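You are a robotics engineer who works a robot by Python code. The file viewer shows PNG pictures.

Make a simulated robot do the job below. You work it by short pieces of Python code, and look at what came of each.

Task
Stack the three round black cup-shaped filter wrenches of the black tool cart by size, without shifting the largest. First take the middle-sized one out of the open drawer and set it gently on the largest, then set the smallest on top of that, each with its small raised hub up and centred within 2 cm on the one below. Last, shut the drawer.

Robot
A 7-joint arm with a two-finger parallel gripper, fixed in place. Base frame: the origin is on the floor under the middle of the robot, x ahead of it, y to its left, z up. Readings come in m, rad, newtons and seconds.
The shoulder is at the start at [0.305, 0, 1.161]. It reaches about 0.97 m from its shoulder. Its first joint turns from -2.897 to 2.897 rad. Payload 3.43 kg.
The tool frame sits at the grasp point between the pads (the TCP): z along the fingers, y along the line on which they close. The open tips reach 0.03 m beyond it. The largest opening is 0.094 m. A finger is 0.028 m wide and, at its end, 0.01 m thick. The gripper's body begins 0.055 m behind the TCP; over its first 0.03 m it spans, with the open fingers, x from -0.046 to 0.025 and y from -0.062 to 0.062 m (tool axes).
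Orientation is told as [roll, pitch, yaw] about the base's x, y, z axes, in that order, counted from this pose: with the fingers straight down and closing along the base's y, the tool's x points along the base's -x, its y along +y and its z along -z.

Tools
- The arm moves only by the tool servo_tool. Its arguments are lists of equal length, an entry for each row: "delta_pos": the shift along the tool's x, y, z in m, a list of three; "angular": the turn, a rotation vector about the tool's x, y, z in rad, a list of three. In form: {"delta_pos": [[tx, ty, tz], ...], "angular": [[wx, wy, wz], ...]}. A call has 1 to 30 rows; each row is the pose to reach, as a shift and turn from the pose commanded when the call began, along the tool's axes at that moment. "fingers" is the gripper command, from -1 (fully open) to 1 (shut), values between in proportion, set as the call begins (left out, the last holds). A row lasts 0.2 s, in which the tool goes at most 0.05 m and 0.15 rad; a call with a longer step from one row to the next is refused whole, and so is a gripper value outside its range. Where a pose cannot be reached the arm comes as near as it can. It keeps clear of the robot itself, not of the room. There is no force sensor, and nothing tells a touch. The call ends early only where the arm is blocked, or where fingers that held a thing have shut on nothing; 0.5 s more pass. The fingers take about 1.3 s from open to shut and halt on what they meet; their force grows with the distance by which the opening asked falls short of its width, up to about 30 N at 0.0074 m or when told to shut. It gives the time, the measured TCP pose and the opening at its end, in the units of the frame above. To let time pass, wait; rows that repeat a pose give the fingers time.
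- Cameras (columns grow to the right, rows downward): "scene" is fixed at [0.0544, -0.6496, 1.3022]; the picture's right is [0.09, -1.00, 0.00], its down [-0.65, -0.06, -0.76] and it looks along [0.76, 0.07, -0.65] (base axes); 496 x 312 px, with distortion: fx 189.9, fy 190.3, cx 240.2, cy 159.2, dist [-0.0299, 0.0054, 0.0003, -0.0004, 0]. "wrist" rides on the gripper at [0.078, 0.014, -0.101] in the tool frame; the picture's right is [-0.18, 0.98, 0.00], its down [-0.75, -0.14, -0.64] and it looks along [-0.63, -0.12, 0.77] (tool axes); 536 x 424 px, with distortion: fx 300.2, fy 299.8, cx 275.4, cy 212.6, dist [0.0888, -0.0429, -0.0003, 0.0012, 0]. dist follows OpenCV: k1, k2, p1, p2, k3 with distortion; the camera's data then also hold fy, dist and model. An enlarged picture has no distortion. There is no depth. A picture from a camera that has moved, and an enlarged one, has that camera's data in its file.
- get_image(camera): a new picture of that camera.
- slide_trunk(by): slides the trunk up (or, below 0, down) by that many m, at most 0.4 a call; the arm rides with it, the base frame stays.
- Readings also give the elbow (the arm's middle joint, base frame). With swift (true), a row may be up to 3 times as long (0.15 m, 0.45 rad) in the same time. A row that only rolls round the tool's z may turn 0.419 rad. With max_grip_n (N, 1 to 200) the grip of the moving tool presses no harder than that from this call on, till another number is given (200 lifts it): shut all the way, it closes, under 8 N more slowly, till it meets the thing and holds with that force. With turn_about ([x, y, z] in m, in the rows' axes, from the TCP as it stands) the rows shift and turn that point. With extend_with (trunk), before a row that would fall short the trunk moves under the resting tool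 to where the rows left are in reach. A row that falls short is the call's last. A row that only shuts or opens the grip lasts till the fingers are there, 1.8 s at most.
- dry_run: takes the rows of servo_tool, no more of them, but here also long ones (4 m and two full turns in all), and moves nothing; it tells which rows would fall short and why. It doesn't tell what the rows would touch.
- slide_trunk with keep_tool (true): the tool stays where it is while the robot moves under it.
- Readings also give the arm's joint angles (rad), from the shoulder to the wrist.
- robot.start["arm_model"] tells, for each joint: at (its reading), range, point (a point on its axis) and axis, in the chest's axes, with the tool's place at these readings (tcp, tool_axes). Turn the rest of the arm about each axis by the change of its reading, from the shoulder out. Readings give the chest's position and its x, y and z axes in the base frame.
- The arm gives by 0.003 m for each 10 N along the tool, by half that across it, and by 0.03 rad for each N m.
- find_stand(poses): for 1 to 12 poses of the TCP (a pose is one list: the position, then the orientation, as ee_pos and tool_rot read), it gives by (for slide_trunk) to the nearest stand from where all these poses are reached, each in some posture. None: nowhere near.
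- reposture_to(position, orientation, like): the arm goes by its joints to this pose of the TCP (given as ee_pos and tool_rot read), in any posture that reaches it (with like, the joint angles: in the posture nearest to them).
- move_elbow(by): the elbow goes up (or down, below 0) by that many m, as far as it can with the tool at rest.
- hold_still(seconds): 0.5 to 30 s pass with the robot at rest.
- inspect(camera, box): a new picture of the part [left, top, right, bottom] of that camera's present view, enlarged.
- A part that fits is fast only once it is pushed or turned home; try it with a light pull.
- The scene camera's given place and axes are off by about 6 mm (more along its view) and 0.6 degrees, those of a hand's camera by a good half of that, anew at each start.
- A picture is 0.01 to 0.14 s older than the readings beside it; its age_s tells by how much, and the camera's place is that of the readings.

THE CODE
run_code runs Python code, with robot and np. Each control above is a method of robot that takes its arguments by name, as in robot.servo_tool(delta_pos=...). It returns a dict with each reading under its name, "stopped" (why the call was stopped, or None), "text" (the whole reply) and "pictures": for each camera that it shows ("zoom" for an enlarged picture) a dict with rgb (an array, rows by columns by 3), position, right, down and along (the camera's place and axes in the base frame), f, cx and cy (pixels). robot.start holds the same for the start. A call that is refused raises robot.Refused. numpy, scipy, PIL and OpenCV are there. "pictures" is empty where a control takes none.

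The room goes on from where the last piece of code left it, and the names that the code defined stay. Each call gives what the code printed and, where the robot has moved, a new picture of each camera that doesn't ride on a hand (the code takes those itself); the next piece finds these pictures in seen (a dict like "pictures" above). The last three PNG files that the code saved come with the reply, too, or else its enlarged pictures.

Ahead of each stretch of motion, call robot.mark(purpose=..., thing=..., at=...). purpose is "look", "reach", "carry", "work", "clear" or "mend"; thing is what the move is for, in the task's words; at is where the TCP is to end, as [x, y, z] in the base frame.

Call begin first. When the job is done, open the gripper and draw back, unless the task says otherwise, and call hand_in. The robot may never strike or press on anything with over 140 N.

Request:
begin()

```text
The code runs in /workdir/runs/start0.
time: 0.0
ee_pos: [0.6951, -0.0436, 1.129]
tool_rot: [-0.001, 0.001, 0.0]
gripper_width: 0.094
joint angles: [1.025, 1.552, -1.047, 2.162, 1.866, -2.011, 1.199]
elbow: [0.5429, -0.3289, 1.1731]
trunk travel left (down, up): [-0.276, 0.214]
chest position: [0.3068, 0.0007, 1.1597]
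chest axes: [[1.0, 0.0002, -0.0015], [-0.0002, 1.0, 0.0004], [0.0015, -0.0004, 1.0]]
at 0 s; pictures: scene
```

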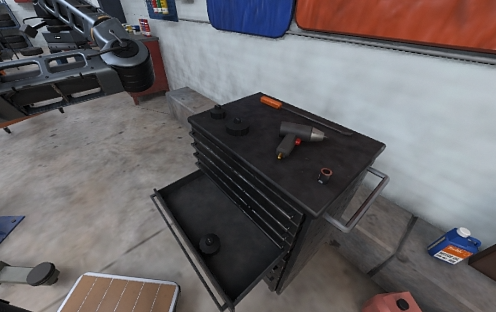

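```python
print(robot.start['text'])
print(robot.start['arm_model'])
from PIL import Image
def save(p,name,s=1):
    im=Image.fromarray(p['rgb'])
    if s!=1: im=im.resize((int(im.width*s),int(im.height*s)),Image.LANCZOS)
    im.save(name)
z1=robot.inspect(camera='scene',box=[130,70,410,312])['pictures']['zoom']
z2=robot.inspect(camera='scene',box=[195,90,275,145])['pictures']['zoom']
w0=robot.get_image(camera='wrist')['pictures']['wrist']
save(z1,'z1.png');save(z2,'z2.png');save(w0,'w0.png',2)
for p in (z1,z2,w0): print({k:(v if k!='rgb' else v.shape) for k,v in p.items()})
```

```text
time: 0.0
ee_pos: [0.6951, -0.0436, 1.129]
tool_rot: [-0.001, 0.001, 0.0]
gripper_width: 0.094
joint angles: [1.025, 1.552, -1.047, 2.162, 1.866, -2.011, 1.199]
elbow: [0.5429, -0.3289, 1.1731]
trunk travel left (down, up): [-0.276, 0.214]
chest position: [0.3068, 0.0007, 1.1597]
chest axes: [[1.0, 0.0002, -0.0015], [-0.0002, 1.0, 0.0004], [0.0015, -0.0004, 1.0]]
{'at': [1.02451, 1.55212, -1.04702, 2.16299, 1.86611, -2.00992, 1.19974], 'range': [[-2.86234, 2.86234], [-1.46608, 2.16421], [-2.56563, 2.56563], [0.03491, 2.56563], [-2.86234, 2.86234], [-2.00713, 2.00713], [-3.00197, 3.00197]], 'point': [[-0.0019, 0.0005, 0.1013], [-0.0017, 0.0004, 0.0013], [0.061, -0.1028, -0.0008], [0.2365, -0.3264, 0.0138], [0.307, -0.2481, 0.0728], [0.3865, -0.0431, 0.1761], [0.3866, -0.0432, 0.1061]], 'axis': [[0.0015, -0.0004, -1.0], [-0.8545, -0.5195, -0.0011], [0.5194, -0.8543, -0.0176], [-0.4203, -0.2734, 0.8652], [0.3274, 0.8436, 0.4256], [0.932, -0.3626, 0.0018], [0.0018, -0.0003, -1.0]], 'slides': [False, False, False, False, False, False, False], 'tcp': [0.3869, -0.0432, -0.0289], 'tool_axes': [[-1.0, 0.0, -0.0018], [0.0, 1.0, -0.0003], [0.0018, -0.0003, -1.0]]}
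{'position': array([ 0.0544, -0.6496,  1.3022]), 'right': array([ 0.0911, -0.9958,  0.    ]), 'down': array([-0.6492, -0.0594, -0.7583]), 'along': array([ 0.7551,  0.0691, -0.6519]), 'f': 237.5, 'cx': 208.5, 'cy': 114.4, 'age_s': 0.056, 'rgb': (312, 496, 3)}
{'position': array([ 0.0544, -0.6496,  1.3022]), 'right': array([ 0.0911, -0.9958,  0.    ]), 'down': array([-0.6492, -0.0594, -0.7583]), 'along': array([ 0.7551,  0.0691, -0.6519]), 'f': 1069.4, 'cx': 277.2, 'cy': 391.1, 'age_s': 0.056, 'rgb': (312, 496, 3)}
{'position': array([ 0.6193, -0.0289,  1.2298]), 'right': array([1.827e-01, 9.831e-01, 6.000e-04]), 'down': array([ 0.7552, -0.1406,  0.6403]), 'along': array([ 0.6296, -0.1166, -0.7682]), 'f': 300.2, 'cx': 275.4, 'cy': 212.6, 'fy': 299.8, 'dist': array([ 0.0888, -0.0429, -0.0003,  0.0012,  0.    ]), 'model': 'radial', 'age_s': 0.032, 'rgb': (424, 536, 3)}
at 0 s; pictures: z1.png, z2.png, w0.png
```

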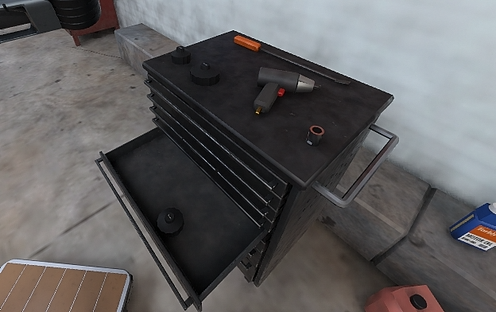

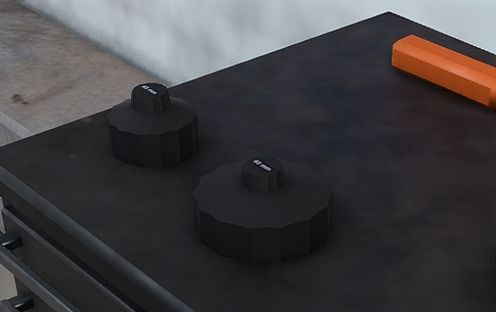

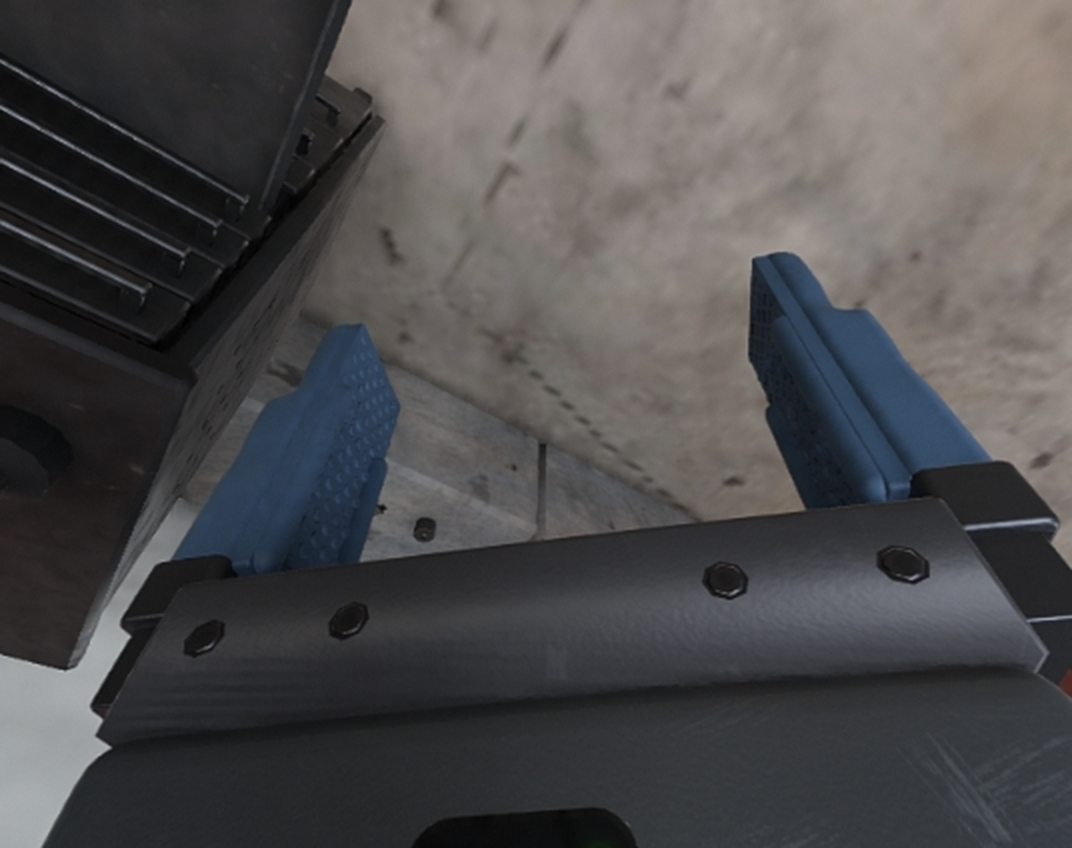

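```python
import cv2
def gam(p,g=0.55):
    q=dict(p); q['rgb']=(255*(p['rgb']/255.)**g).astype(np.uint8); return q
def zoom(cam,box): return robot.inspect(camera=cam,box=box)['pictures']['zoom']
z3=zoom('scene',[170,215,250,270])
z4=zoom('scene',[140,160,300,312])
save(gam(z3),'z3.png',2);save(gam(z4),'z4.png',2);save(gam(z2),'z2.png',2)
```

```text
at 0 s; pictures: z3.png, z4.png, z2.png
```

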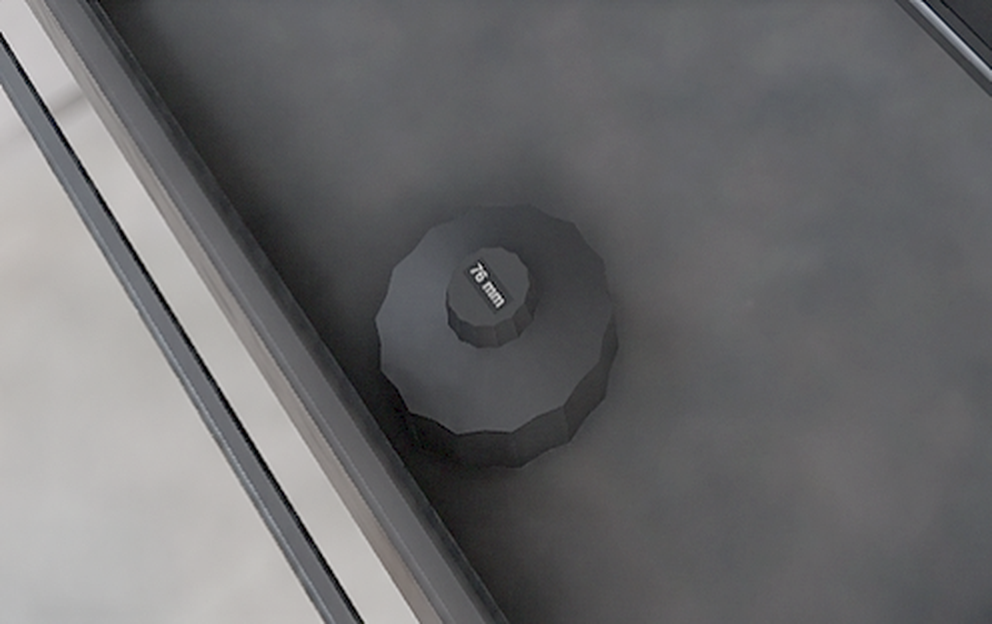

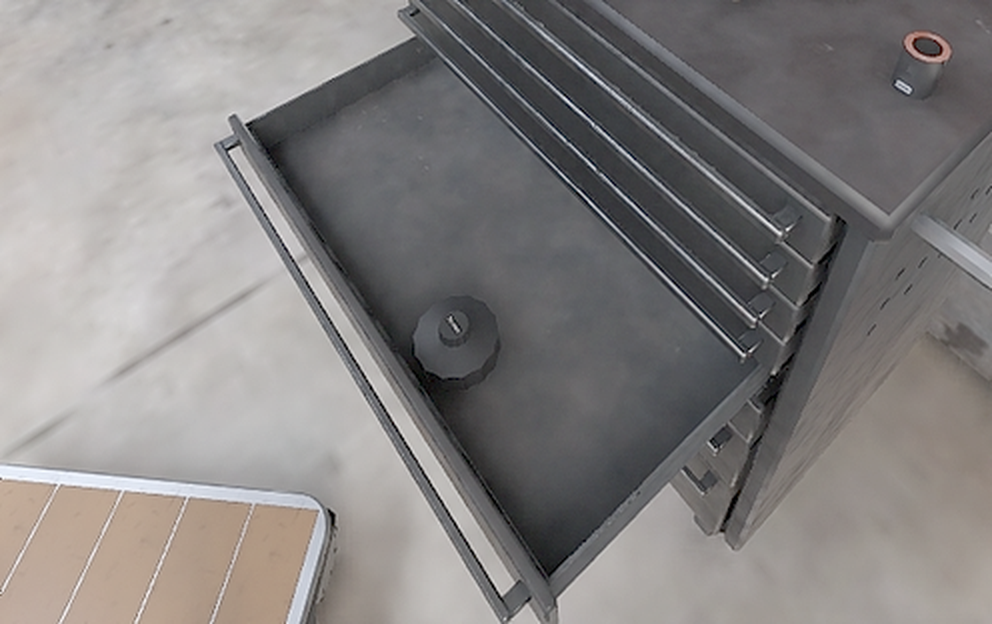

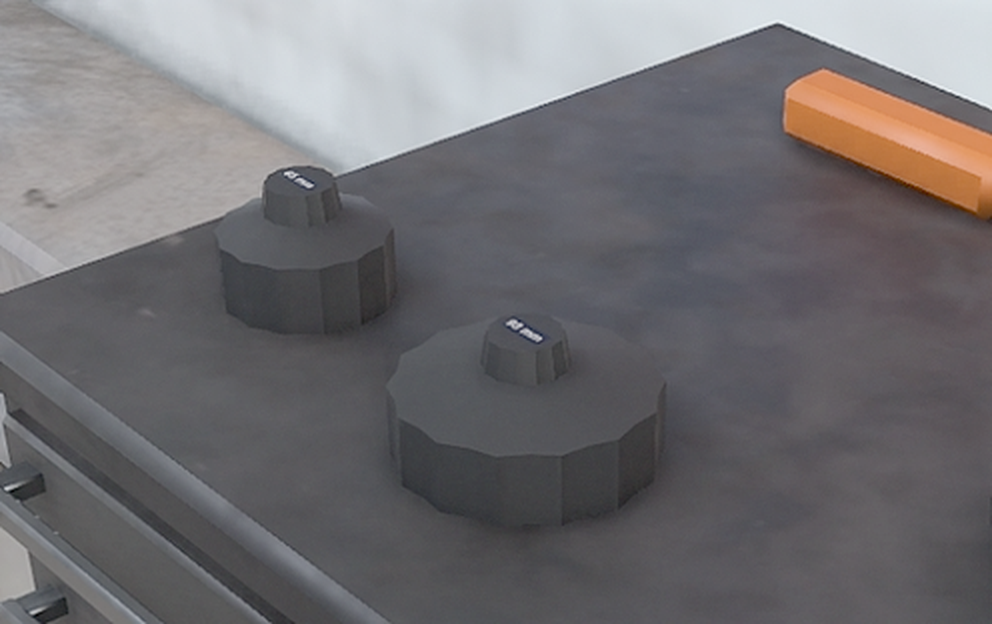

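```python
w1=zoom('wrist',[0,90,200,350])
z5=zoom('scene',[175,95,255,175])
save(gam(w1),'w1.png',2);save(gam(z5),'z5.png',2)
z6=zoom('scene',[180,85,400,225]); save(gam(z6),'z6.png',2)
```

```text
at 0 s; pictures: w1.png, z5.png, z6.png
```

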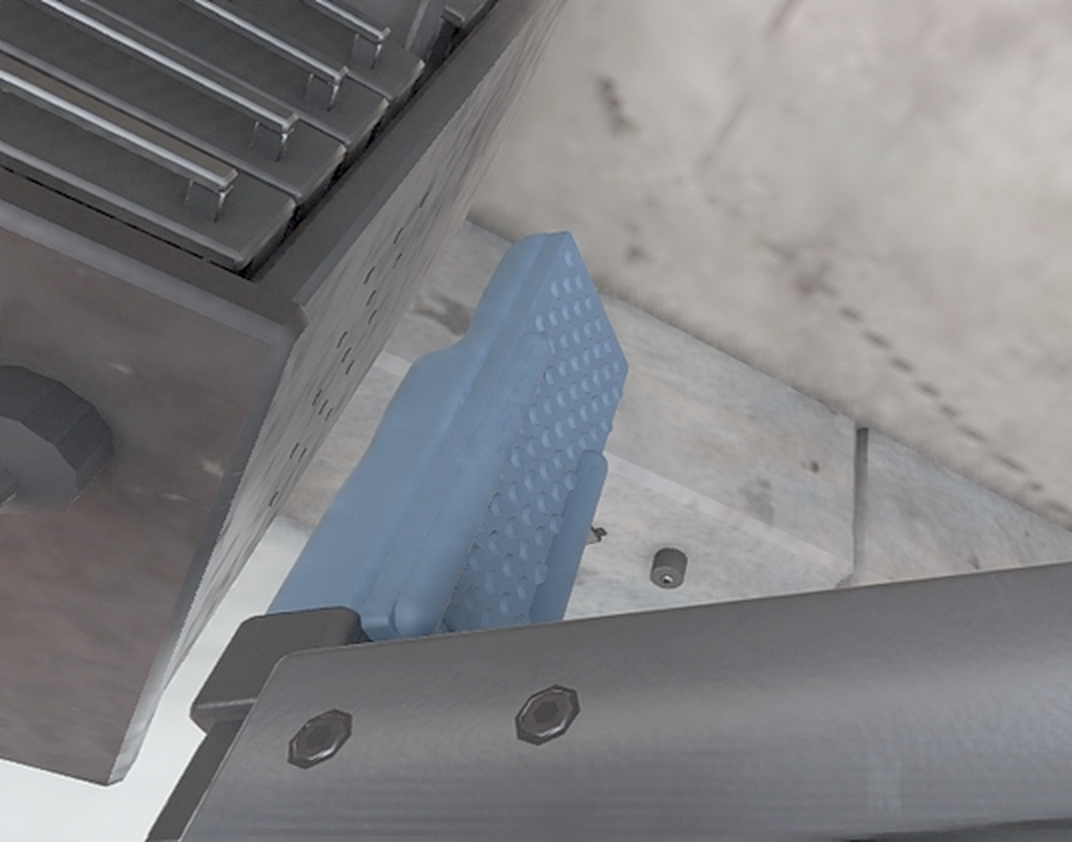

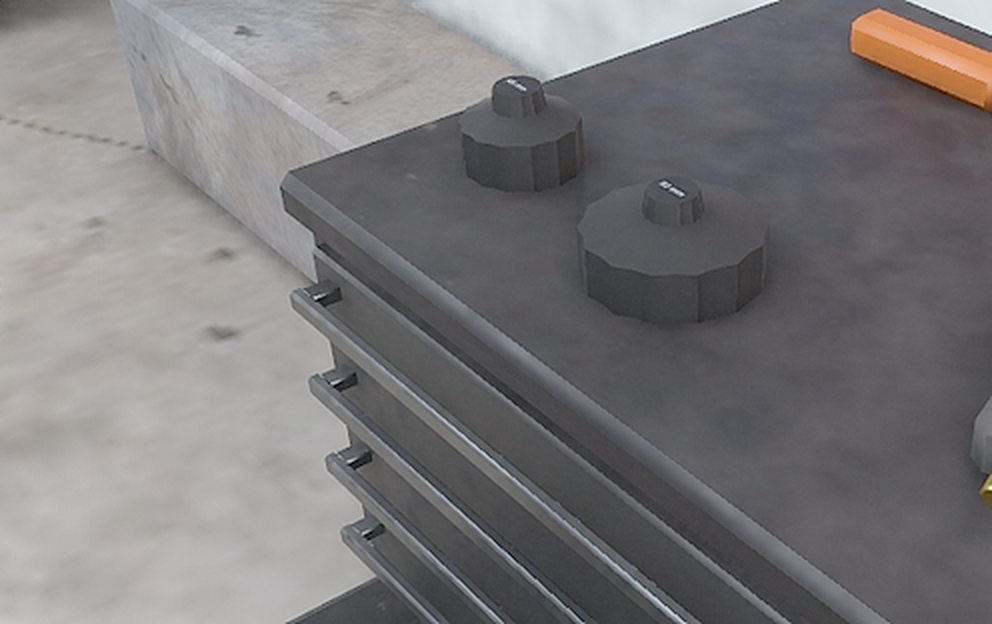

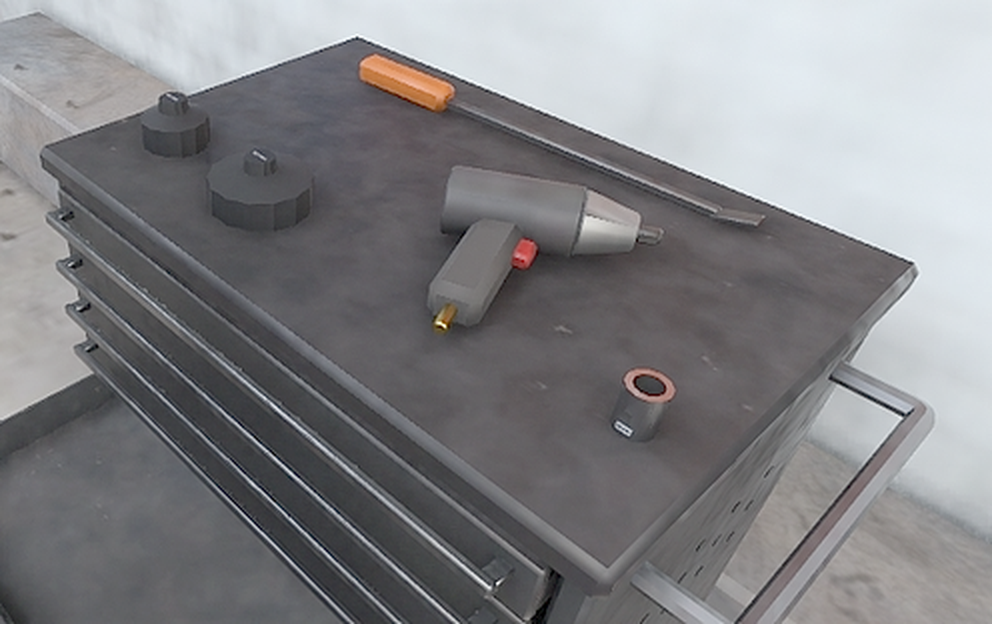

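```python
def ray(p,u,v,s=1):
    u=(u+0.5)/s-0.5; v=(v+0.5)/s-0.5
    if 'dist' in p and p.get('dist') is not None:
        K=np.array([[p['f'],0,p['cx']],[0,p.get('fy',p['f']),p['cy']],[0,0,1]])
        x,y=cv2.undistortPoints(np.array([[[u,v]]],float),K,np.array(p['dist'],float))[0,0]
    else:
        x=(u-p['cx'])/p['f']; y=(v-p['cy'])/p['f']
    d=np.array(p['along'])+x*np.array(p['right'])+y*np.array(p['down'])
    return np.array(p['position']),d/np.linalg.norm(d)
def tri(*rs):
    A=np.zeros((3,3));b=np.zeros(3)
    for o,d in rs:
        M=np.eye(3)-np.outer(d,d);A+=M;b+=M@o
    X=np.linalg.solve(A,b)
    return X,[float(np.linalg.norm(np.cross(X-o,d))) for o,d in rs]
def onz(r,z):
    o,d=r; return o+d*(z-o[2])/d[2]
def proj(p,X,s=1):
    X=np.atleast_2d(X)-np.array(p['position'])
    c=np.stack([X@p['right'],X@p['down'],X@p['along']],1)
    x=c[:,0]/c[:,2];y=c[:,1]/c[:,2]
    if p.get('dist') is not None:
        k1,k2,p1,p2,k3=p['dist'];r2=x*x+y*y;R=1+k1*r2+k2*r2*r2+k3*r2**3
        x,y=x*R+2*p1*x*y+p2*(r2+2*x*x),y*R+p1*(r2+2*y*y)+2*p2*x*y
    return (np.stack([p['f']*x+p['cx'],p.get('fy',p['f'])*y+p['cy']],1)+0.5)*s-0.5
np.set_printoptions(precision=4,suppress=True)
print('corner',tri(ray(w1,283,342,2),ray(z5,290,172,2)))
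print('back corner',tri(ray(w1,108,783,2),ray(z2,778,24,2)))
print('spot',tri(ray(w1,211,467,2),ray(z2,173,240,2)))
print('spot2',tri(ray(w1,120,367,2),ray(z2,146,313,2)))
for a,b in [((233,176),(296,291)),((294,120),(313,377)),((345,73),(330,455)),((388,33),(345,528))]:
    print('handle',tri(ray(w1,*a,2),ray(z5,*b,2)))
```

```text
corner (array([ 0.8291, -0.3358,  0.8752]), [0.0005276301523856501, 0.0005276301523855863])
back corner (array([ 1.1512, -0.6644,  0.8783]), [0.001645305210654401, 0.0016453052106544578])
spot (array([ 0.8887, -0.4084,  0.8793]), [0.0013511495840854636, 0.0013511495840855087])
spot2 (array([ 0.8256, -0.4117,  0.8785]), [0.0014859598641246098, 0.0014859598641244827])
handle (array([ 0.7702, -0.3482,  0.8283]), [0.0007151664733887908, 0.0007151664733890904])
handle (array([ 0.7703, -0.3484,  0.7669]), [0.0003226135040753745, 0.0003226135040752126])
handle (array([ 0.7708, -0.349 ,  0.7049]), [0.0005810925950529232, 0.0005810925950528541])
handle (array([ 0.771 , -0.3494,  0.6422]), [0.001086361147104123, 0.0010863611471043622])
at 0 s; pictures: none, as the robot has not moved
```

```python
ZT=0.878
C=[onz(ray(z6,*uv,2),ZT) for uv in [(47,146),(357,38),(913,263),(608,567)]]
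for c in C: print(c)
for i in range(4):
    d=C[(i+1)%4]-C[i]; print(np.linalg.norm(d),np.degrees(np.arctan2(d[1],d[0])))
w2=zoom('wrist',[60,0,220,130]); save(gam(w2),'w2.png',2)
z7=zoom('scene',[140,155,220,215]); save(gam(z7),'z7.png',2)
z8=zoom('scene',[205,235,305,312]); save(gam(z8),'z8.png',2)
```

```text
[ 0.8241 -0.3395  0.878 ]
[ 1.1541 -0.6634  0.878 ]
[ 0.6867 -1.1515  0.878 ]
[ 0.3509 -0.8218  0.878 ]
0.4624691502933868 -44.46882499706765
0.6757533809241554 -133.7629012200122
0.47054192009698687 135.5262462001069
0.6756616615193022 45.55260994955085
at 0 s; pictures: w2.png, z7.png, z8.png
```

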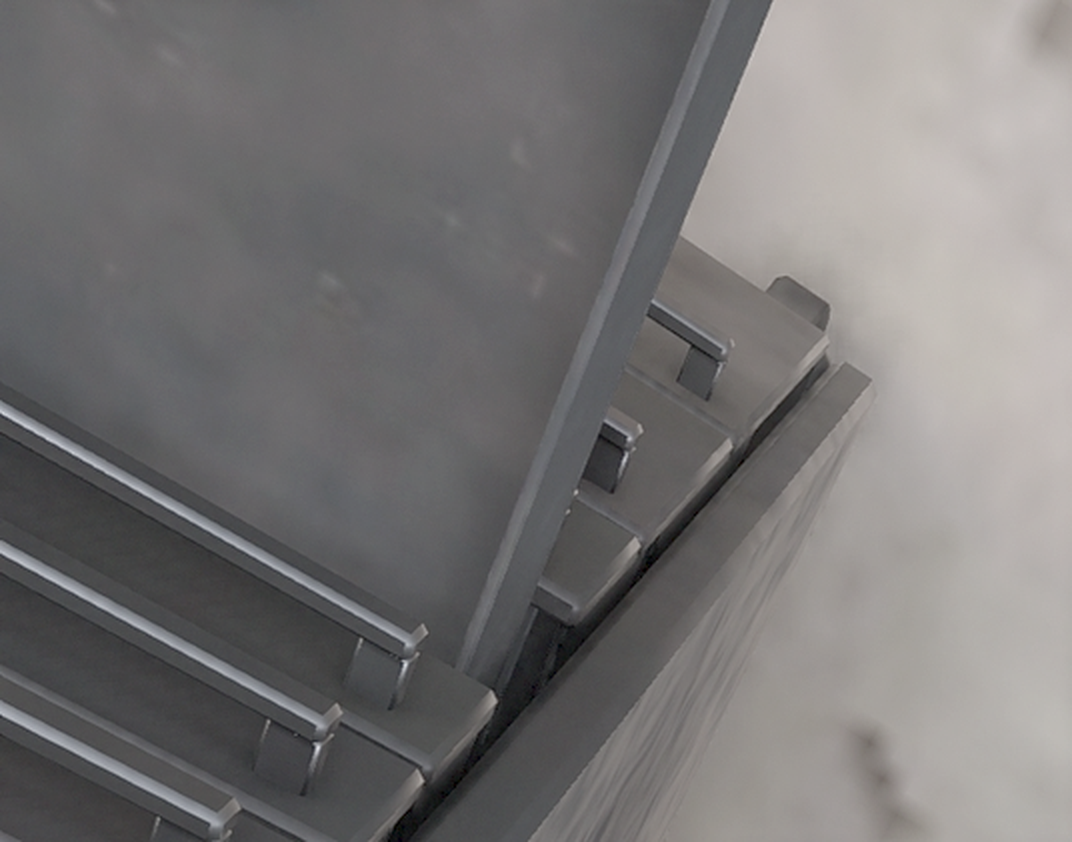

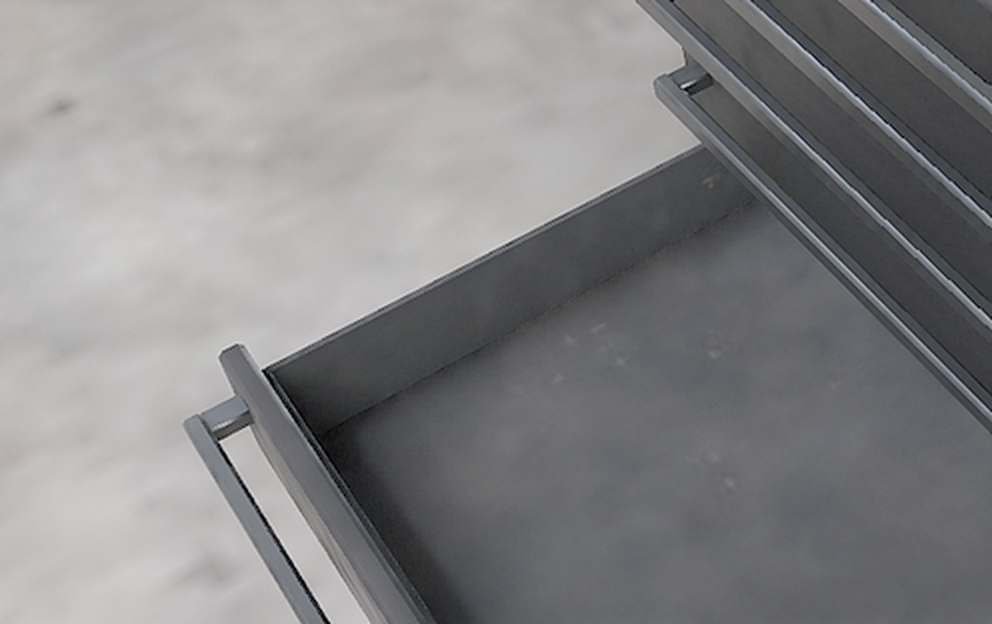

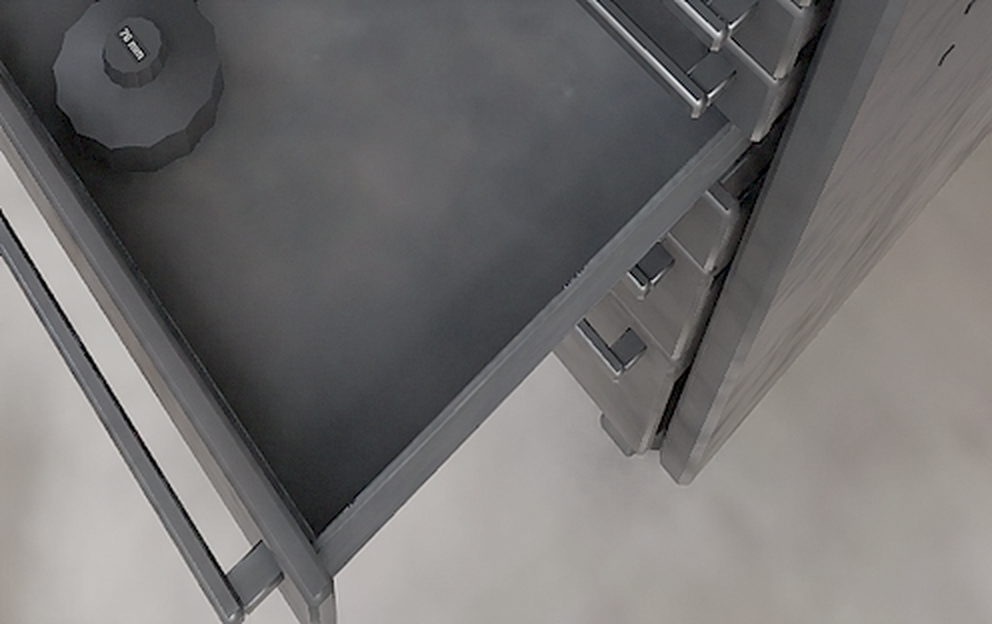

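```python
a=np.radians(-44.4); U=np.array([np.cos(a),np.sin(a),0]); V=np.array([-np.sin(a),np.cos(a),0]); O=np.array([0.826,-0.338,0])
def uv(X): X=np.array(X)-O; return np.array([X@U,X@V,X[2]])
def onplane(r,P,n):
    o,d=r; return o+d*((P-o)@n)/(d@n)
for pw in [(562,245),(537,283),(518,152),(452,220),(328,290),(110,268),(160,52),(105,8)]:
  for ps in [(598,328),(570,341),(557,378),(620,360),(713,353),(714,457),(728,485),(834,386)]:
    X,e=tri(ray(w2,*pw,2),ray(z7,*ps,2))
    if e[0]<0.003 and 0.45<X[2]<0.6: print(pw,ps,X,e[0])
H4=np.array([0.771,-0.3494,0.6422]);print('h4',uv(H4))
print('h4 again',uv(onplane(ray(z7,660,78,2),H4,V)))
X=onplane(ray(z7,192,418,2),H4,V);print('h5',X,uv(X))
h5z=X[2]
X=onz(ray(z8,236,612,2),h5z);print('h5 other',X,uv(X))
X=onz(ray(z8,698,108,2),0.6422);print('h4 other',X,uv(X))
print('front top corner of drawer 1',tri(ray(w1,238,268,2),ray(z5,318,248,2)))
Xf=tri(ray(w1,238,268,2),ray(z5,318,248,2))[0];print(uv(Xf))
X=onplane(ray(z7,232,347,2),Xf,V);print('d5 front top',X,uv(X))
```

```text
(562, 245) (620, 360) [ 0.702  -0.3231  0.5007] 0.0014707882705355005
(452, 220) (598, 328) [ 0.6818 -0.3289  0.5531] 0.001504855969647969
(110, 268) (834, 386) [ 0.6759 -0.4488  0.5299] 0.002705047630249786
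(160, 52) (620, 360) [ 0.6266 -0.3647  0.5986] 0.0024612105161026594
(105, 8) (714, 457) [ 0.6156 -0.4038  0.544 ] 0.0016526491694500245
h4 [-0.0313 -0.0466  0.6422]
h4 again [-0.0317 -0.0466  0.6426]
h5 [ 0.5868 -0.169   0.5806] [-0.2891 -0.0466  0.5806]
h5 other [ 0.1794 -0.5838  0.5806] [-0.29   -0.628   0.5806]
h4 other [ 0.3603 -0.7632  0.6422] [-0.0352 -0.6296  0.6422]
front top corner of drawer 1 (array([ 0.8028, -0.3569,  0.8431]), [0.0039331902100379805, 0.003933190210037719])
[-0.0033 -0.0297  0.8431]
d5 front top [ 0.6195 -0.1774  0.5933] [-0.2599 -0.0297  0.5933]
at 0 s; pictures: none, as the robot has not moved
```

```python
from scipy.optimize import least_squares
def circ(P):
    P=np.array(P)[:,:2];A=np.c_[2*P,np.ones(len(P))];s=np.linalg.lstsq(A,(P**2).sum(1),rcond=None)[0];return s[:2],np.sqrt(s[2]+s[:2]@s[:2])
def height(p,uvb,uvt,zb,s=2):
    B=onz(ray(p,*uvb,s),zb);o,d=ray(p,*uvt,s)
    t=((B-o)[:2]@d[:2])/(d[:2]@d[:2]);return (o+t*d)[2]-zb
print('L wall',height(z2,(562,523),(562,455),ZT),height(z2,(618,508),(618,439),ZT))
print('S wall',height(z2,(323,333),(319,269),ZT),height(z2,(361,324),(358,261),ZT))
hL=height(z2,(562,523),(562,455),ZT)
cL,rL=circ([onz(ray(z2,*q,2),ZT+hL) for q in [(388,387),(399,420),(441,446),(562,455),(618,439),(655,412),(666,380),(401,353)]]);print(cL,rL)
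hS=height(z2,(323,333),(319,269),ZT)
cS,rS=circ([onz(ray(z2,*q,2),ZT+hS) for q in [(215,234),(222,251),(245,265),(319,269),(358,261),(384,246),(395,228),(224,214)]]);print(cS,rS)
def zat(p,q,c,s=2):
    o,d=ray(p,*q,s);t=((c-o[:2])@d[:2])/(d[:2]@d[:2]);return o+t*d
print('hub tops',zat(z2,(525,331),cL),zat(z2,(299,180),cS))
for c,p in ((cL,[(486,331),(565,331),(481,366),(571,366)]),(cS,[(264,181),(334,181),(262,210),(342,210)])):
    Q=[zat(z2,q,c) for q in p];print(np.linalg.norm(Q[0]-Q[1]),np.linalg.norm(Q[2]-Q[3]),Q[2][2])
# drawer floor: side wall top/bottom
Xw=tri(ray(w2,464,668,2),ray(z7,700,147,2));print(Xw,uv(Xw[0]))
for zt in (0.585,0.59,0.595,0.6):
    print(zt,uv(onz(ray(w2,464,668,2),zt)),uv(onz(ray(w2,718,2,2),zt)),uv(onz(ray(z7,700,147,2),zt)),uv(onz(ray(z7,270,370,2),zt)))
for zf in (0.535,0.54,0.545,0.55):
    print(zf,uv(onz(ray(z7,750,205,2),zf)),uv(onz(ray(z7,322,435,2),zf)))
rimM=[(375,320),(392,268),(430,228),(478,206),(529,204),(574,222),(603,259),(612,308),(598,361),(563,406),(513,432),(457,434),(409,412),(381,371)]
for z in (0.57,0.575,0.58):
    c,r=circ([onz(ray(z3,*q,2),z) for q in rimM]);print(z,c,r,uv([*c,z]),zat(z3,(488,287),c))
```

```text
L wall 0.028072606987156745 0.028584751867884672
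S wall 0.028148907229362474 0.02781766681255171
[ 0.7338 -0.5766] 0.05081568537526241
[ 0.8477 -0.4747] 0.036617954819128926
hub tops [ 0.7338 -0.5767  0.9272] [ 0.8476 -0.4742  0.9273]
0.028152801878870176 0.032454912097979495 0.9134418028820077
0.027826157390136684 0.032105190314074564 0.9155189486847836
(array([ 0.7894, -0.3637,  0.5887]), [0.009938994982529401, 0.009938994982529365]) [-0.0082 -0.0439  0.5887]
0.585 [ 0.0053 -0.0446  0.585 ] [-0.2104 -0.043   0.585 ] [-0.0173 -0.046   0.585 ] [-0.2508 -0.0466  0.585 ]
0.59 [ 0.0025 -0.0436  0.59  ] [-0.2116 -0.0421  0.59  ] [-0.0195 -0.051   0.59  ] [-0.2514 -0.0515  0.59  ]
0.595 [-0.0004 -0.0427  0.595 ] [-0.2128 -0.0412  0.595 ] [-0.0217 -0.056   0.595 ] [-0.252  -0.0565  0.595 ]
0.6 [-0.0033 -0.0417  0.6   ] [-0.214  -0.0403  0.6   ] [-0.0239 -0.061   0.6   ] [-0.2525 -0.0615  0.6   ]
0.535 [ 0.0015 -0.0537  0.535 ] [-0.2419 -0.0528  0.535 ]
0.54 [-0.0006 -0.0583  0.54  ] [-0.2425 -0.0574  0.54  ]
0.545 [-0.0028 -0.0629  0.545 ] [-0.2431 -0.062   0.545 ]
0.55 [-0.005  -0.0676  0.55  ] [-0.2437 -0.0667  0.55  ]
0.57 [ 0.3901 -0.4983] 0.0416485319344464 [-0.1993 -0.4195  0.57  ] [ 0.3901 -0.4983  0.5898]
0.575 [ 0.3878 -0.4993] 0.04136412513346805 [-0.2002 -0.4219  0.575 ] [ 0.3878 -0.4993  0.5947]
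0.58 [ 0.3855 -0.5003] 0.0410797183325039 [-0.2012 -0.4242  0.58  ] [ 0.3855 -0.5004  0.5996]
at 0 s; pictures: none, as the robot has not moved
```

```python
from scipy.spatial.transform import Rotation as Rot, Slerp
from scipy.interpolate import CubicSpline, PchipInterpolator
R0=np.diag([-1.,1,-1])
def Rof(rpy): return Rot.from_euler('xyz',rpy).as_matrix()@R0
def rpyof(R): return Rot.from_matrix(R@R0).as_euler('xyz')
cmd={'p':np.array(robot.start['ee_pos'],float),'R':Rof([0,0,0])}
def rows_of(poses,start=None):
    s=start or cmd
    return dict(delta_pos=[(s['R'].T@(p-s['p'])).tolist() for p,R in poses],angular=[Rot.from_matrix(s['R'].T@R).as_rotvec().tolist() for p,R in poses])
def path(pts,R1=None,step=0.045,astep=0.12,blend=0.06,start=None,rspan=(0,1),nmin=2):
    s=start or cmd
    P=[s['p']]+[np.array(p,float) for p in pts]; R1=s['R'] if R1 is None else R1
    D=[P[0]]
    for i in range(1,len(P)-1):
        a,b,c=P[i-1],P[i],P[i+1];la=np.linalg.norm(b-a);lc=np.linalg.norm(c-b)
        A=b+(a-b)*min(blend/la,0.5);B=b+(c-b)*min(blend/lc,0.5)
        D+=[(1-t)**2*A+2*t*(1-t)*b+t*t*B for t in np.linspace(0,1,15)]
    D=np.array(D+[P[-1]]);L=np.r_[0,np.cumsum(np.linalg.norm(np.diff(D,axis=0),axis=1))]
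    rv=Rot.from_matrix(s['R'].T@R1).as_rotvec()
    for n in range(nmin,100):
        k=np.arange(n)+0.5;v=np.minimum(1,np.minimum(k,n-k)/2.5);f=np.cumsum(v)/v.sum()
        g=np.clip((f-rspan[0])/(rspan[1]-rspan[0]),0,1)
        if v.max()/v.sum()*L[-1]<=step and np.diff(np.r_[0,g]).max()*np.linalg.norm(rv)<=astep: break
    return [(np.array([np.interp(x*L[-1],L,D[:,j]) for j in range(3)]),s['R']@Rot.from_rotvec(rv*y).as_matrix()) for x,y in zip(f,g)]
def go(poses,**kw):
    global last
    last=robot.servo_tool(**rows_of(poses),**kw)
    if last['stopped'] is None: cmd['p'],cmd['R']=poses[-1][0].copy(),poses[-1][1].copy()
    else: print('STOPPED',last['stopped'])
    print(last['text']);print('cmd',cmd['p'],rpyof(cmd['R']),'err',np.array(last['ee_pos'])-cmd['p'])
    return last
PM=np.array([onz(ray(z3,*q,2),0.564) for q in rimM]);cM,rM=circ(PM);print(cM,rM)
ang=np.degrees(np.arctan2(*(PM[:,:2]-cM).T[::-1]));print(ang)
ph=np.degrees(np.angle(np.exp(14j*np.radians(ang)).mean()))/14;print('vertex phase',ph,'flats',[ph+360/28+k*360/14 for k in range(4)])
pl=path([[*cM,0.68]],Rof([0,0,a]));print(len(pl))
d=robot.dry_run(**rows_of(pl));print(d)
print(robot.find_stand(poses=[[*cM,0.57,0,0,a],[*cM,1.02,0,0,a],[*cL,1.05,0,0,a],[*cL,0.94,0,0,a],[*cS,0.91,0,0,a],[*cS,1.05,0,0,a]])['text'])
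```

```text
[ 0.3928 -0.497 ] 0.0419898200956113
[  98.1549   71.8257   45.8289   20.2697   -5.6268  -31.1353  -56.1771
  -81.7943 -108.1734 -133.9322 -159.0054  174.9483  148.9636  123.8104]
vertex phase -5.146027231501803 flats [np.float64(7.711115625641055), np.float64(33.42540133992677), np.float64(59.13968705421249), np.float64(84.8539727684982)]
19
{'stopped': None, 'text': 'every row is in reach', 'every row is in reach': '', 'pictures': {}}
by: None
at 0 s; pictures: scene
```

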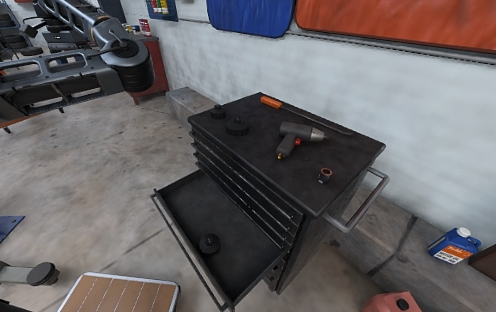

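```python
for P in [[*cM,0.57,0,0,a],[*cM,1.02,0,0,a],[*cL,1.05,0,0,a],[*cL,1.0,0,0,a],[*cL,0.94,0,0,a],[*cS,0.91,0,0,a],[*cS,1.0,0,0,a],[*cS,1.05,0,0,a]]:
    print(np.array(P),robot.find_stand(poses=[P])['text'], '|', robot.dry_run(**rows_of([(np.array(P[:3]),Rof(P[3:]))]))['text'])
am=robot.start['arm_model']
def fk(q,chest=None):
    chest=np.array(robot.start['chest position']) if chest is None else np.array(chest)
    R=np.eye(3);t=np.zeros(3);pts=[]
    for i in range(7):
        p=np.array(am['point'][i]);ax=np.array(am['axis'][i]);ax/=np.linalg.norm(ax)
        pts.append(R@p+t+chest)
        Ri=Rot.from_rotvec(ax*(q[i]-am['at'][i])).as_matrix()
        t=R@(p-Ri@p)+t;R=R@Ri
    return R@np.array(am['tcp'])+t+chest,R@np.array(am['tool_axes']).T,np.array(pts)
print(robot.start.keys())
for q4 in (0.035,0.3,0.6,1.0):
    q=list(am['at']);q[3]=q4;p,R,pts=fk(q);print(q4,np.linalg.norm(pts[5]-pts[1]))
```

```text
[ 0.3928 -0.497   0.57    0.      0.     -0.7749] by: -0.1 | every row is in reach
[ 0.3928 -0.497   1.02    0.      0.     -0.7749] by: 0.0 | would fall short: row 1 (row 1: the arm would meet the robot's body; short by 0.086 m and 0.122 rad; another posture of the arm reaches the last pose; with extend_with the robot looks for a place from which the rows are in reach)
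[ 0.7338 -0.5766  1.05    0.      0.     -0.7749] by: 0.0 | every row is in reach
[ 0.7338 -0.5766  1.      0.      0.     -0.7749] by: 0.0 | every row is in reach
[ 0.7338 -0.5766  0.94    0.      0.     -0.7749] by: 0.0 | every row is in reach
[ 0.8477 -0.4747  0.91    0.      0.     -0.7749] by: 0.0 | every row is in reach
[ 0.8477 -0.4747  1.      0.      0.     -0.7749] by: 0.0 | every row is in reach
[ 0.8477 -0.4747  1.05    0.      0.     -0.7749] by: 0.1 | every row is in reach
dict_keys(['stopped', 'text', 'time', 'ee_pos', 'tool_rot', 'gripper_width', 'joint angles', 'elbow', 'trunk travel left (down, up)', 'chest position', 'chest axes', 'pictures', 'arm_model'])
0.035 0.7611315502755097
0.3 0.7630463816626237
0.6 0.7491359904061965
1.0 0.704628045858837
at 0 s; pictures: scene
```

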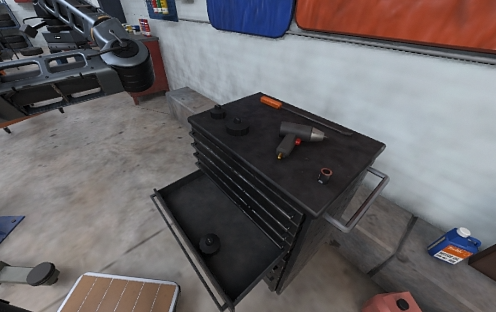

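```python
for yd in (-30.9,-56.6):
    R=Rof([0,0,np.radians(yd)])
    seq=[[*cM,0.68],[*cM,0.572],[*cM,0.68],[0.5,-0.42,0.88],[0.57,-0.43,0.98],[*cL,1.0],[*cL,0.945],[*cL,1.04],[*cS,1.02],[*cS,0.915],[*cS,1.04],[*cL,1.04],[*cL,0.98],[*cL,1.08]]
    print(yd,robot.dry_run(**rows_of([(np.array(p),R) for p in seq]))['text'])
for p in seq: print(uv(p))
PS=np.array([onz(ray(z2,*q,2),ZT+hS) for q in [(215,234),(222,251),(245,265),(319,269),(358,261),(384,246),(395,228),(224,214)]])
ang=np.degrees(np.arctan2(*(PS[:,:2]-cS).T[::-1]));print(ang)
ph=np.degrees(np.angle(np.exp(14j*np.radians(ang)).mean()))/14;print('vertex phase',ph,'flats',[ph+360/28+k*360/14 for k in range(4)])
```

```text
-30.9 every row is in reach
-56.6 every row is in reach
[-0.1982 -0.4167  0.68  ]
[-0.1982 -0.4167  0.572 ]
[-0.1982 -0.4167  0.68  ]
[-0.1755 -0.2867  0.88  ]
[-0.1185 -0.2448  0.98  ]
[ 0.101  -0.2349  1.    ]
[ 0.101  -0.2349  0.945 ]
[ 0.101  -0.2349  1.04  ]
[ 0.1112 -0.0825  1.02  ]
[ 0.1112 -0.0825  0.915 ]
[ 0.1112 -0.0825  1.04  ]
[ 0.101  -0.2349  1.04  ]
[ 0.101  -0.2349  0.98  ]
[ 0.101  -0.2349  1.08  ]
[ 102.4641  127.1404  151.866  -160.3753 -134.3442 -109.0842  -83.5292
   73.7557]
vertex phase -4.055145257756581 flats [np.float64(8.801997599386276), np.float64(34.51628331367199), np.float64(60.230569027957706), np.float64(85.94485474224342)]
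at 0 s; pictures: scene
```

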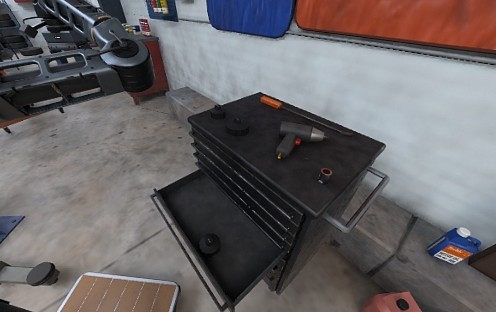

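```python
RM=Rof([0,0,np.radians(-30.9)])
robot.mark(purpose='reach',thing='middle-sized filter wrench',at=[*map(float,cM),0.573])
go(path([[*cM,0.74],[*cM,0.655]],RM,blend=0.12,rspan=(0,0.85)))
wa=robot.get_image(camera='wrist')['pictures']['wrist'];save(gam(wa),'wa.png',2)
sa=zoom('scene',[150,180,270,280]);save(gam(sa),'sa.png',2)
```

```text
time: 5.8
ee_pos: [0.3935, -0.4986, 0.6547]
tool_rot: [-0.002, 0.004, -0.534]
gripper_width: 0.094
joint angles: [2.101, 1.388, -2.173, 1.597, 1.333, -0.99, 0.159]
elbow: [0.1365, -0.3526, 1.0692]
joints allow a turn about the tool's z of: [0.698, -3.142]
trunk travel left (down, up): [-0.276, 0.214]
chest position: [0.3064, -0.001, 1.1604]
chest axes: [[1.0, 0.0, -0.0009], [0.0, 1.0, 0.0009], [0.0009, -0.0009, 1.0]]
cmd [ 0.3928 -0.497   0.655 ] [ 0.      0.     -0.5393] err [ 0.0007 -0.0016 -0.0003]
at 6 s; pictures: scene, wa.png, sa.png
```

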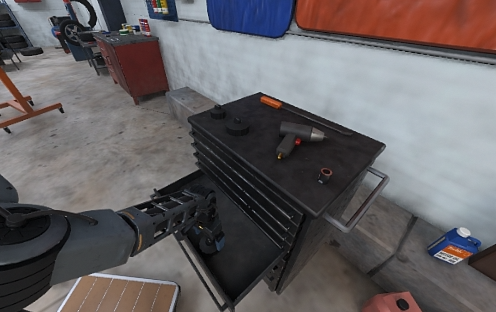

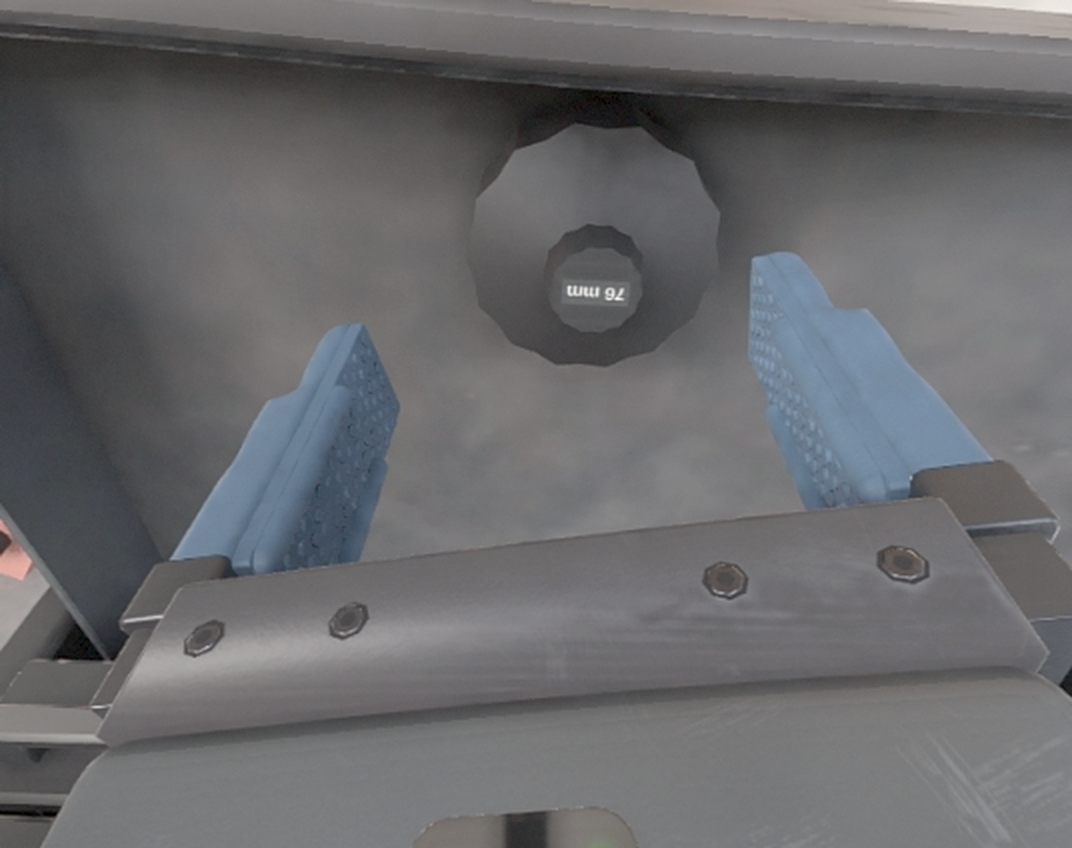

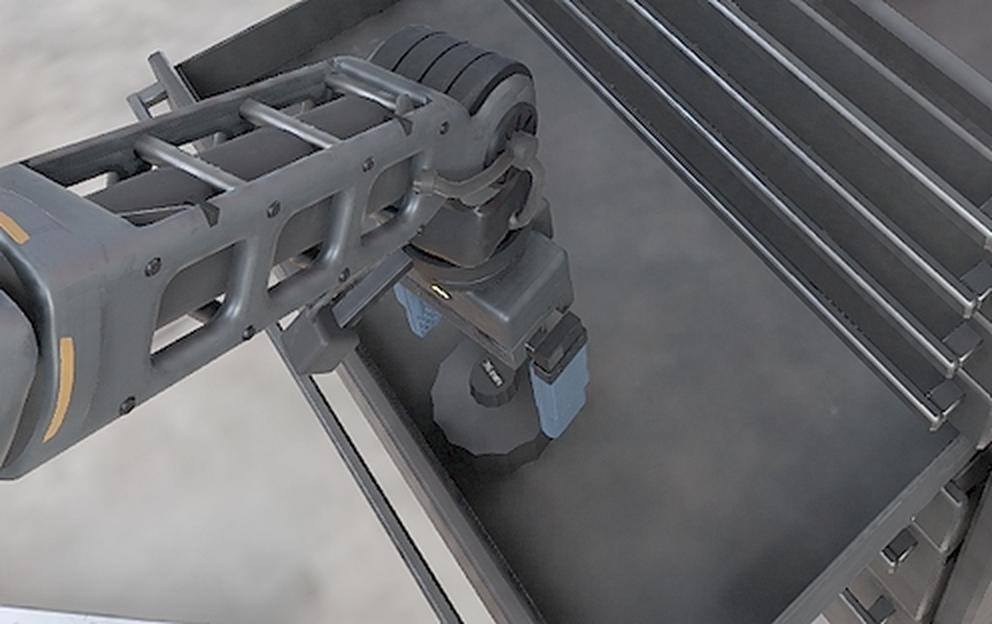

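```python
wz=zoom('wrist',[215,40,385,195]);save(gam(wz),'wz.png',2)
rimW=[(556,133),(594,124),(639,127),(690,161),(718,211),(717,263),(694,318),(655,351),(606,366),(555,364),(509,342),(478,305),(469,251),(479,195),(514,151)]
rimW=rimW[2:]
for z in (0.56,0.565,0.57):
    P=np.array([onz(ray(wa,*q,2),z) for q in rimW]);c,r=circ(P);print(z,c,r,zat(wa,(596,291),c),np.degrees(np.arctan2(*(P[:,:2]-c).T[::-1])))
print(tri(ray(wa,596,292,2),ray(z3,488,287,2)))
# finger tip corners in the tool frame
Rm=Rof(last['tool_rot']);pm=np.array(last['ee_pos'])
for q in [(364,324),(400,405),(752,258),(750,355)]:
    print(Rm.T@(onplane(ray(wa,*q,2),pm+0.03*Rm[:,2],Rm[:,2])-pm))
```

```text
0.56 [ 0.4109 -0.4952] 0.04346116626028616 [ 0.411  -0.4951  0.5804] [ 123.0969   97.7862   72.4135   48.3916   19.4434   -5.5284  -31.4939
  -58.2021  -84.9756 -109.787  -137.0897 -162.7626  174.1957]
0.565 [ 0.4089 -0.494 ] 0.0423535932159295 [ 0.409  -0.4938  0.5849] [ 123.0969   97.7862   72.4135   48.3916   19.4434   -5.5284  -31.4939
  -58.2021  -84.9756 -109.787  -137.0897 -162.7626  174.1957]
0.57 [ 0.4069 -0.4927] 0.04124602017158562 [ 0.407  -0.4926  0.5894] [ 123.0969   97.7862   72.4135   48.3916   19.4434   -5.5284  -31.4939
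  -58.2021  -84.9756 -109.787  -137.0897 -162.7626  174.1957]
(array([ 0.4049, -0.4952,  0.5761]), [0.0075475754894517725, 0.007547575489451651])
[ 0.0112 -0.045   0.03  ]
[-0.0146 -0.0452  0.03  ]
[0.0109 0.0487 0.03  ]
[-0.0159  0.049   0.03  ]
at 6 s; pictures: wz.png
```

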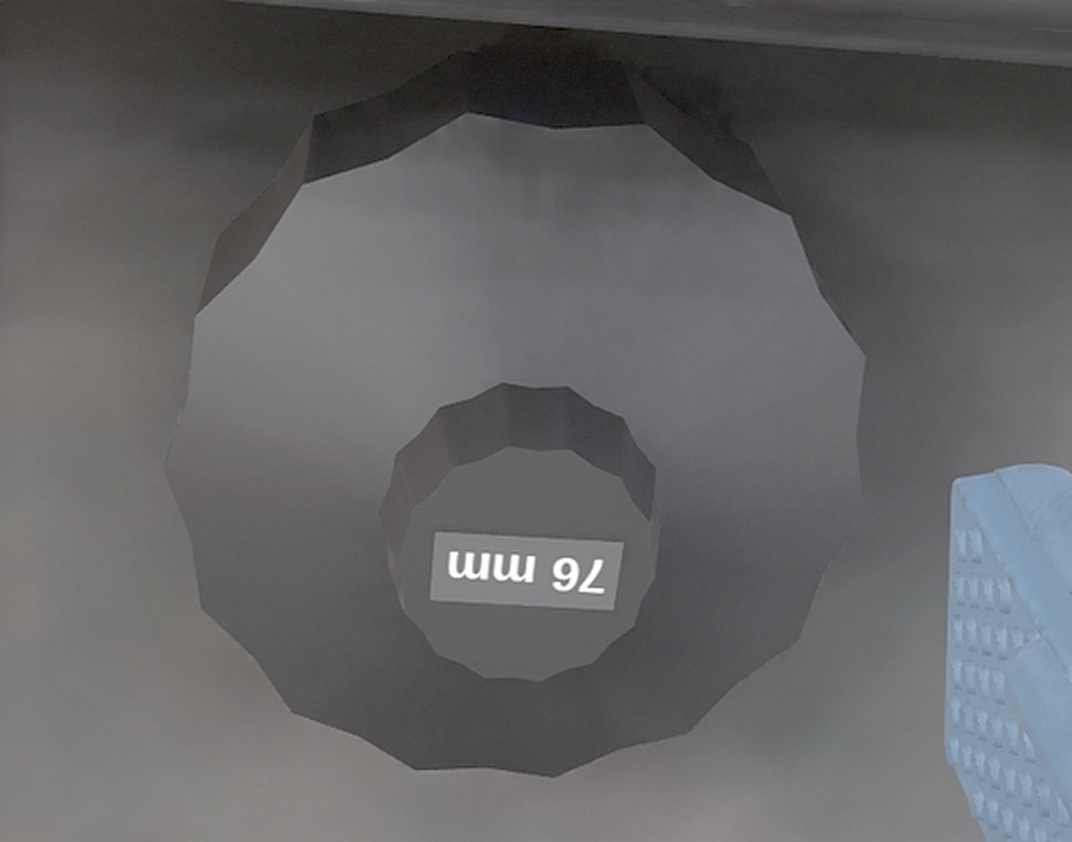

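```python
sb=zoom('scene',[185,218,235,262]);save(gam(sb),'sb.png',2)
wf1=zoom('wrist',[140,140,230,230]);save(wf1,'wf1.png',2)
wf2=zoom('wrist',[345,110,435,200]);save(wf2,'wf2.png',2)
for sy in (-1,1):
    for sx in (-1,1):
        print(sx,sy,proj(sb,pm+Rm@np.array([sx*0.014,sy*0.047,0.03]),2),proj(sb,pm+Rm@np.array([sx*0.014,sy*0.057,0.03]),2))
```

```text
-1 -1 [[642.113  303.5393]] [[671.294  325.2693]]
1 -1 [[571.2581 389.3577]] [[600.7196 412.2118]]
-1 1 [[385.0265 112.0959]] [[359.383   93.0001]]
1 1 [[312.1173 188.335 ]] [[286.3099 168.3155]]
at 6 s; pictures: sb.png, wf1.png, wf2.png
```

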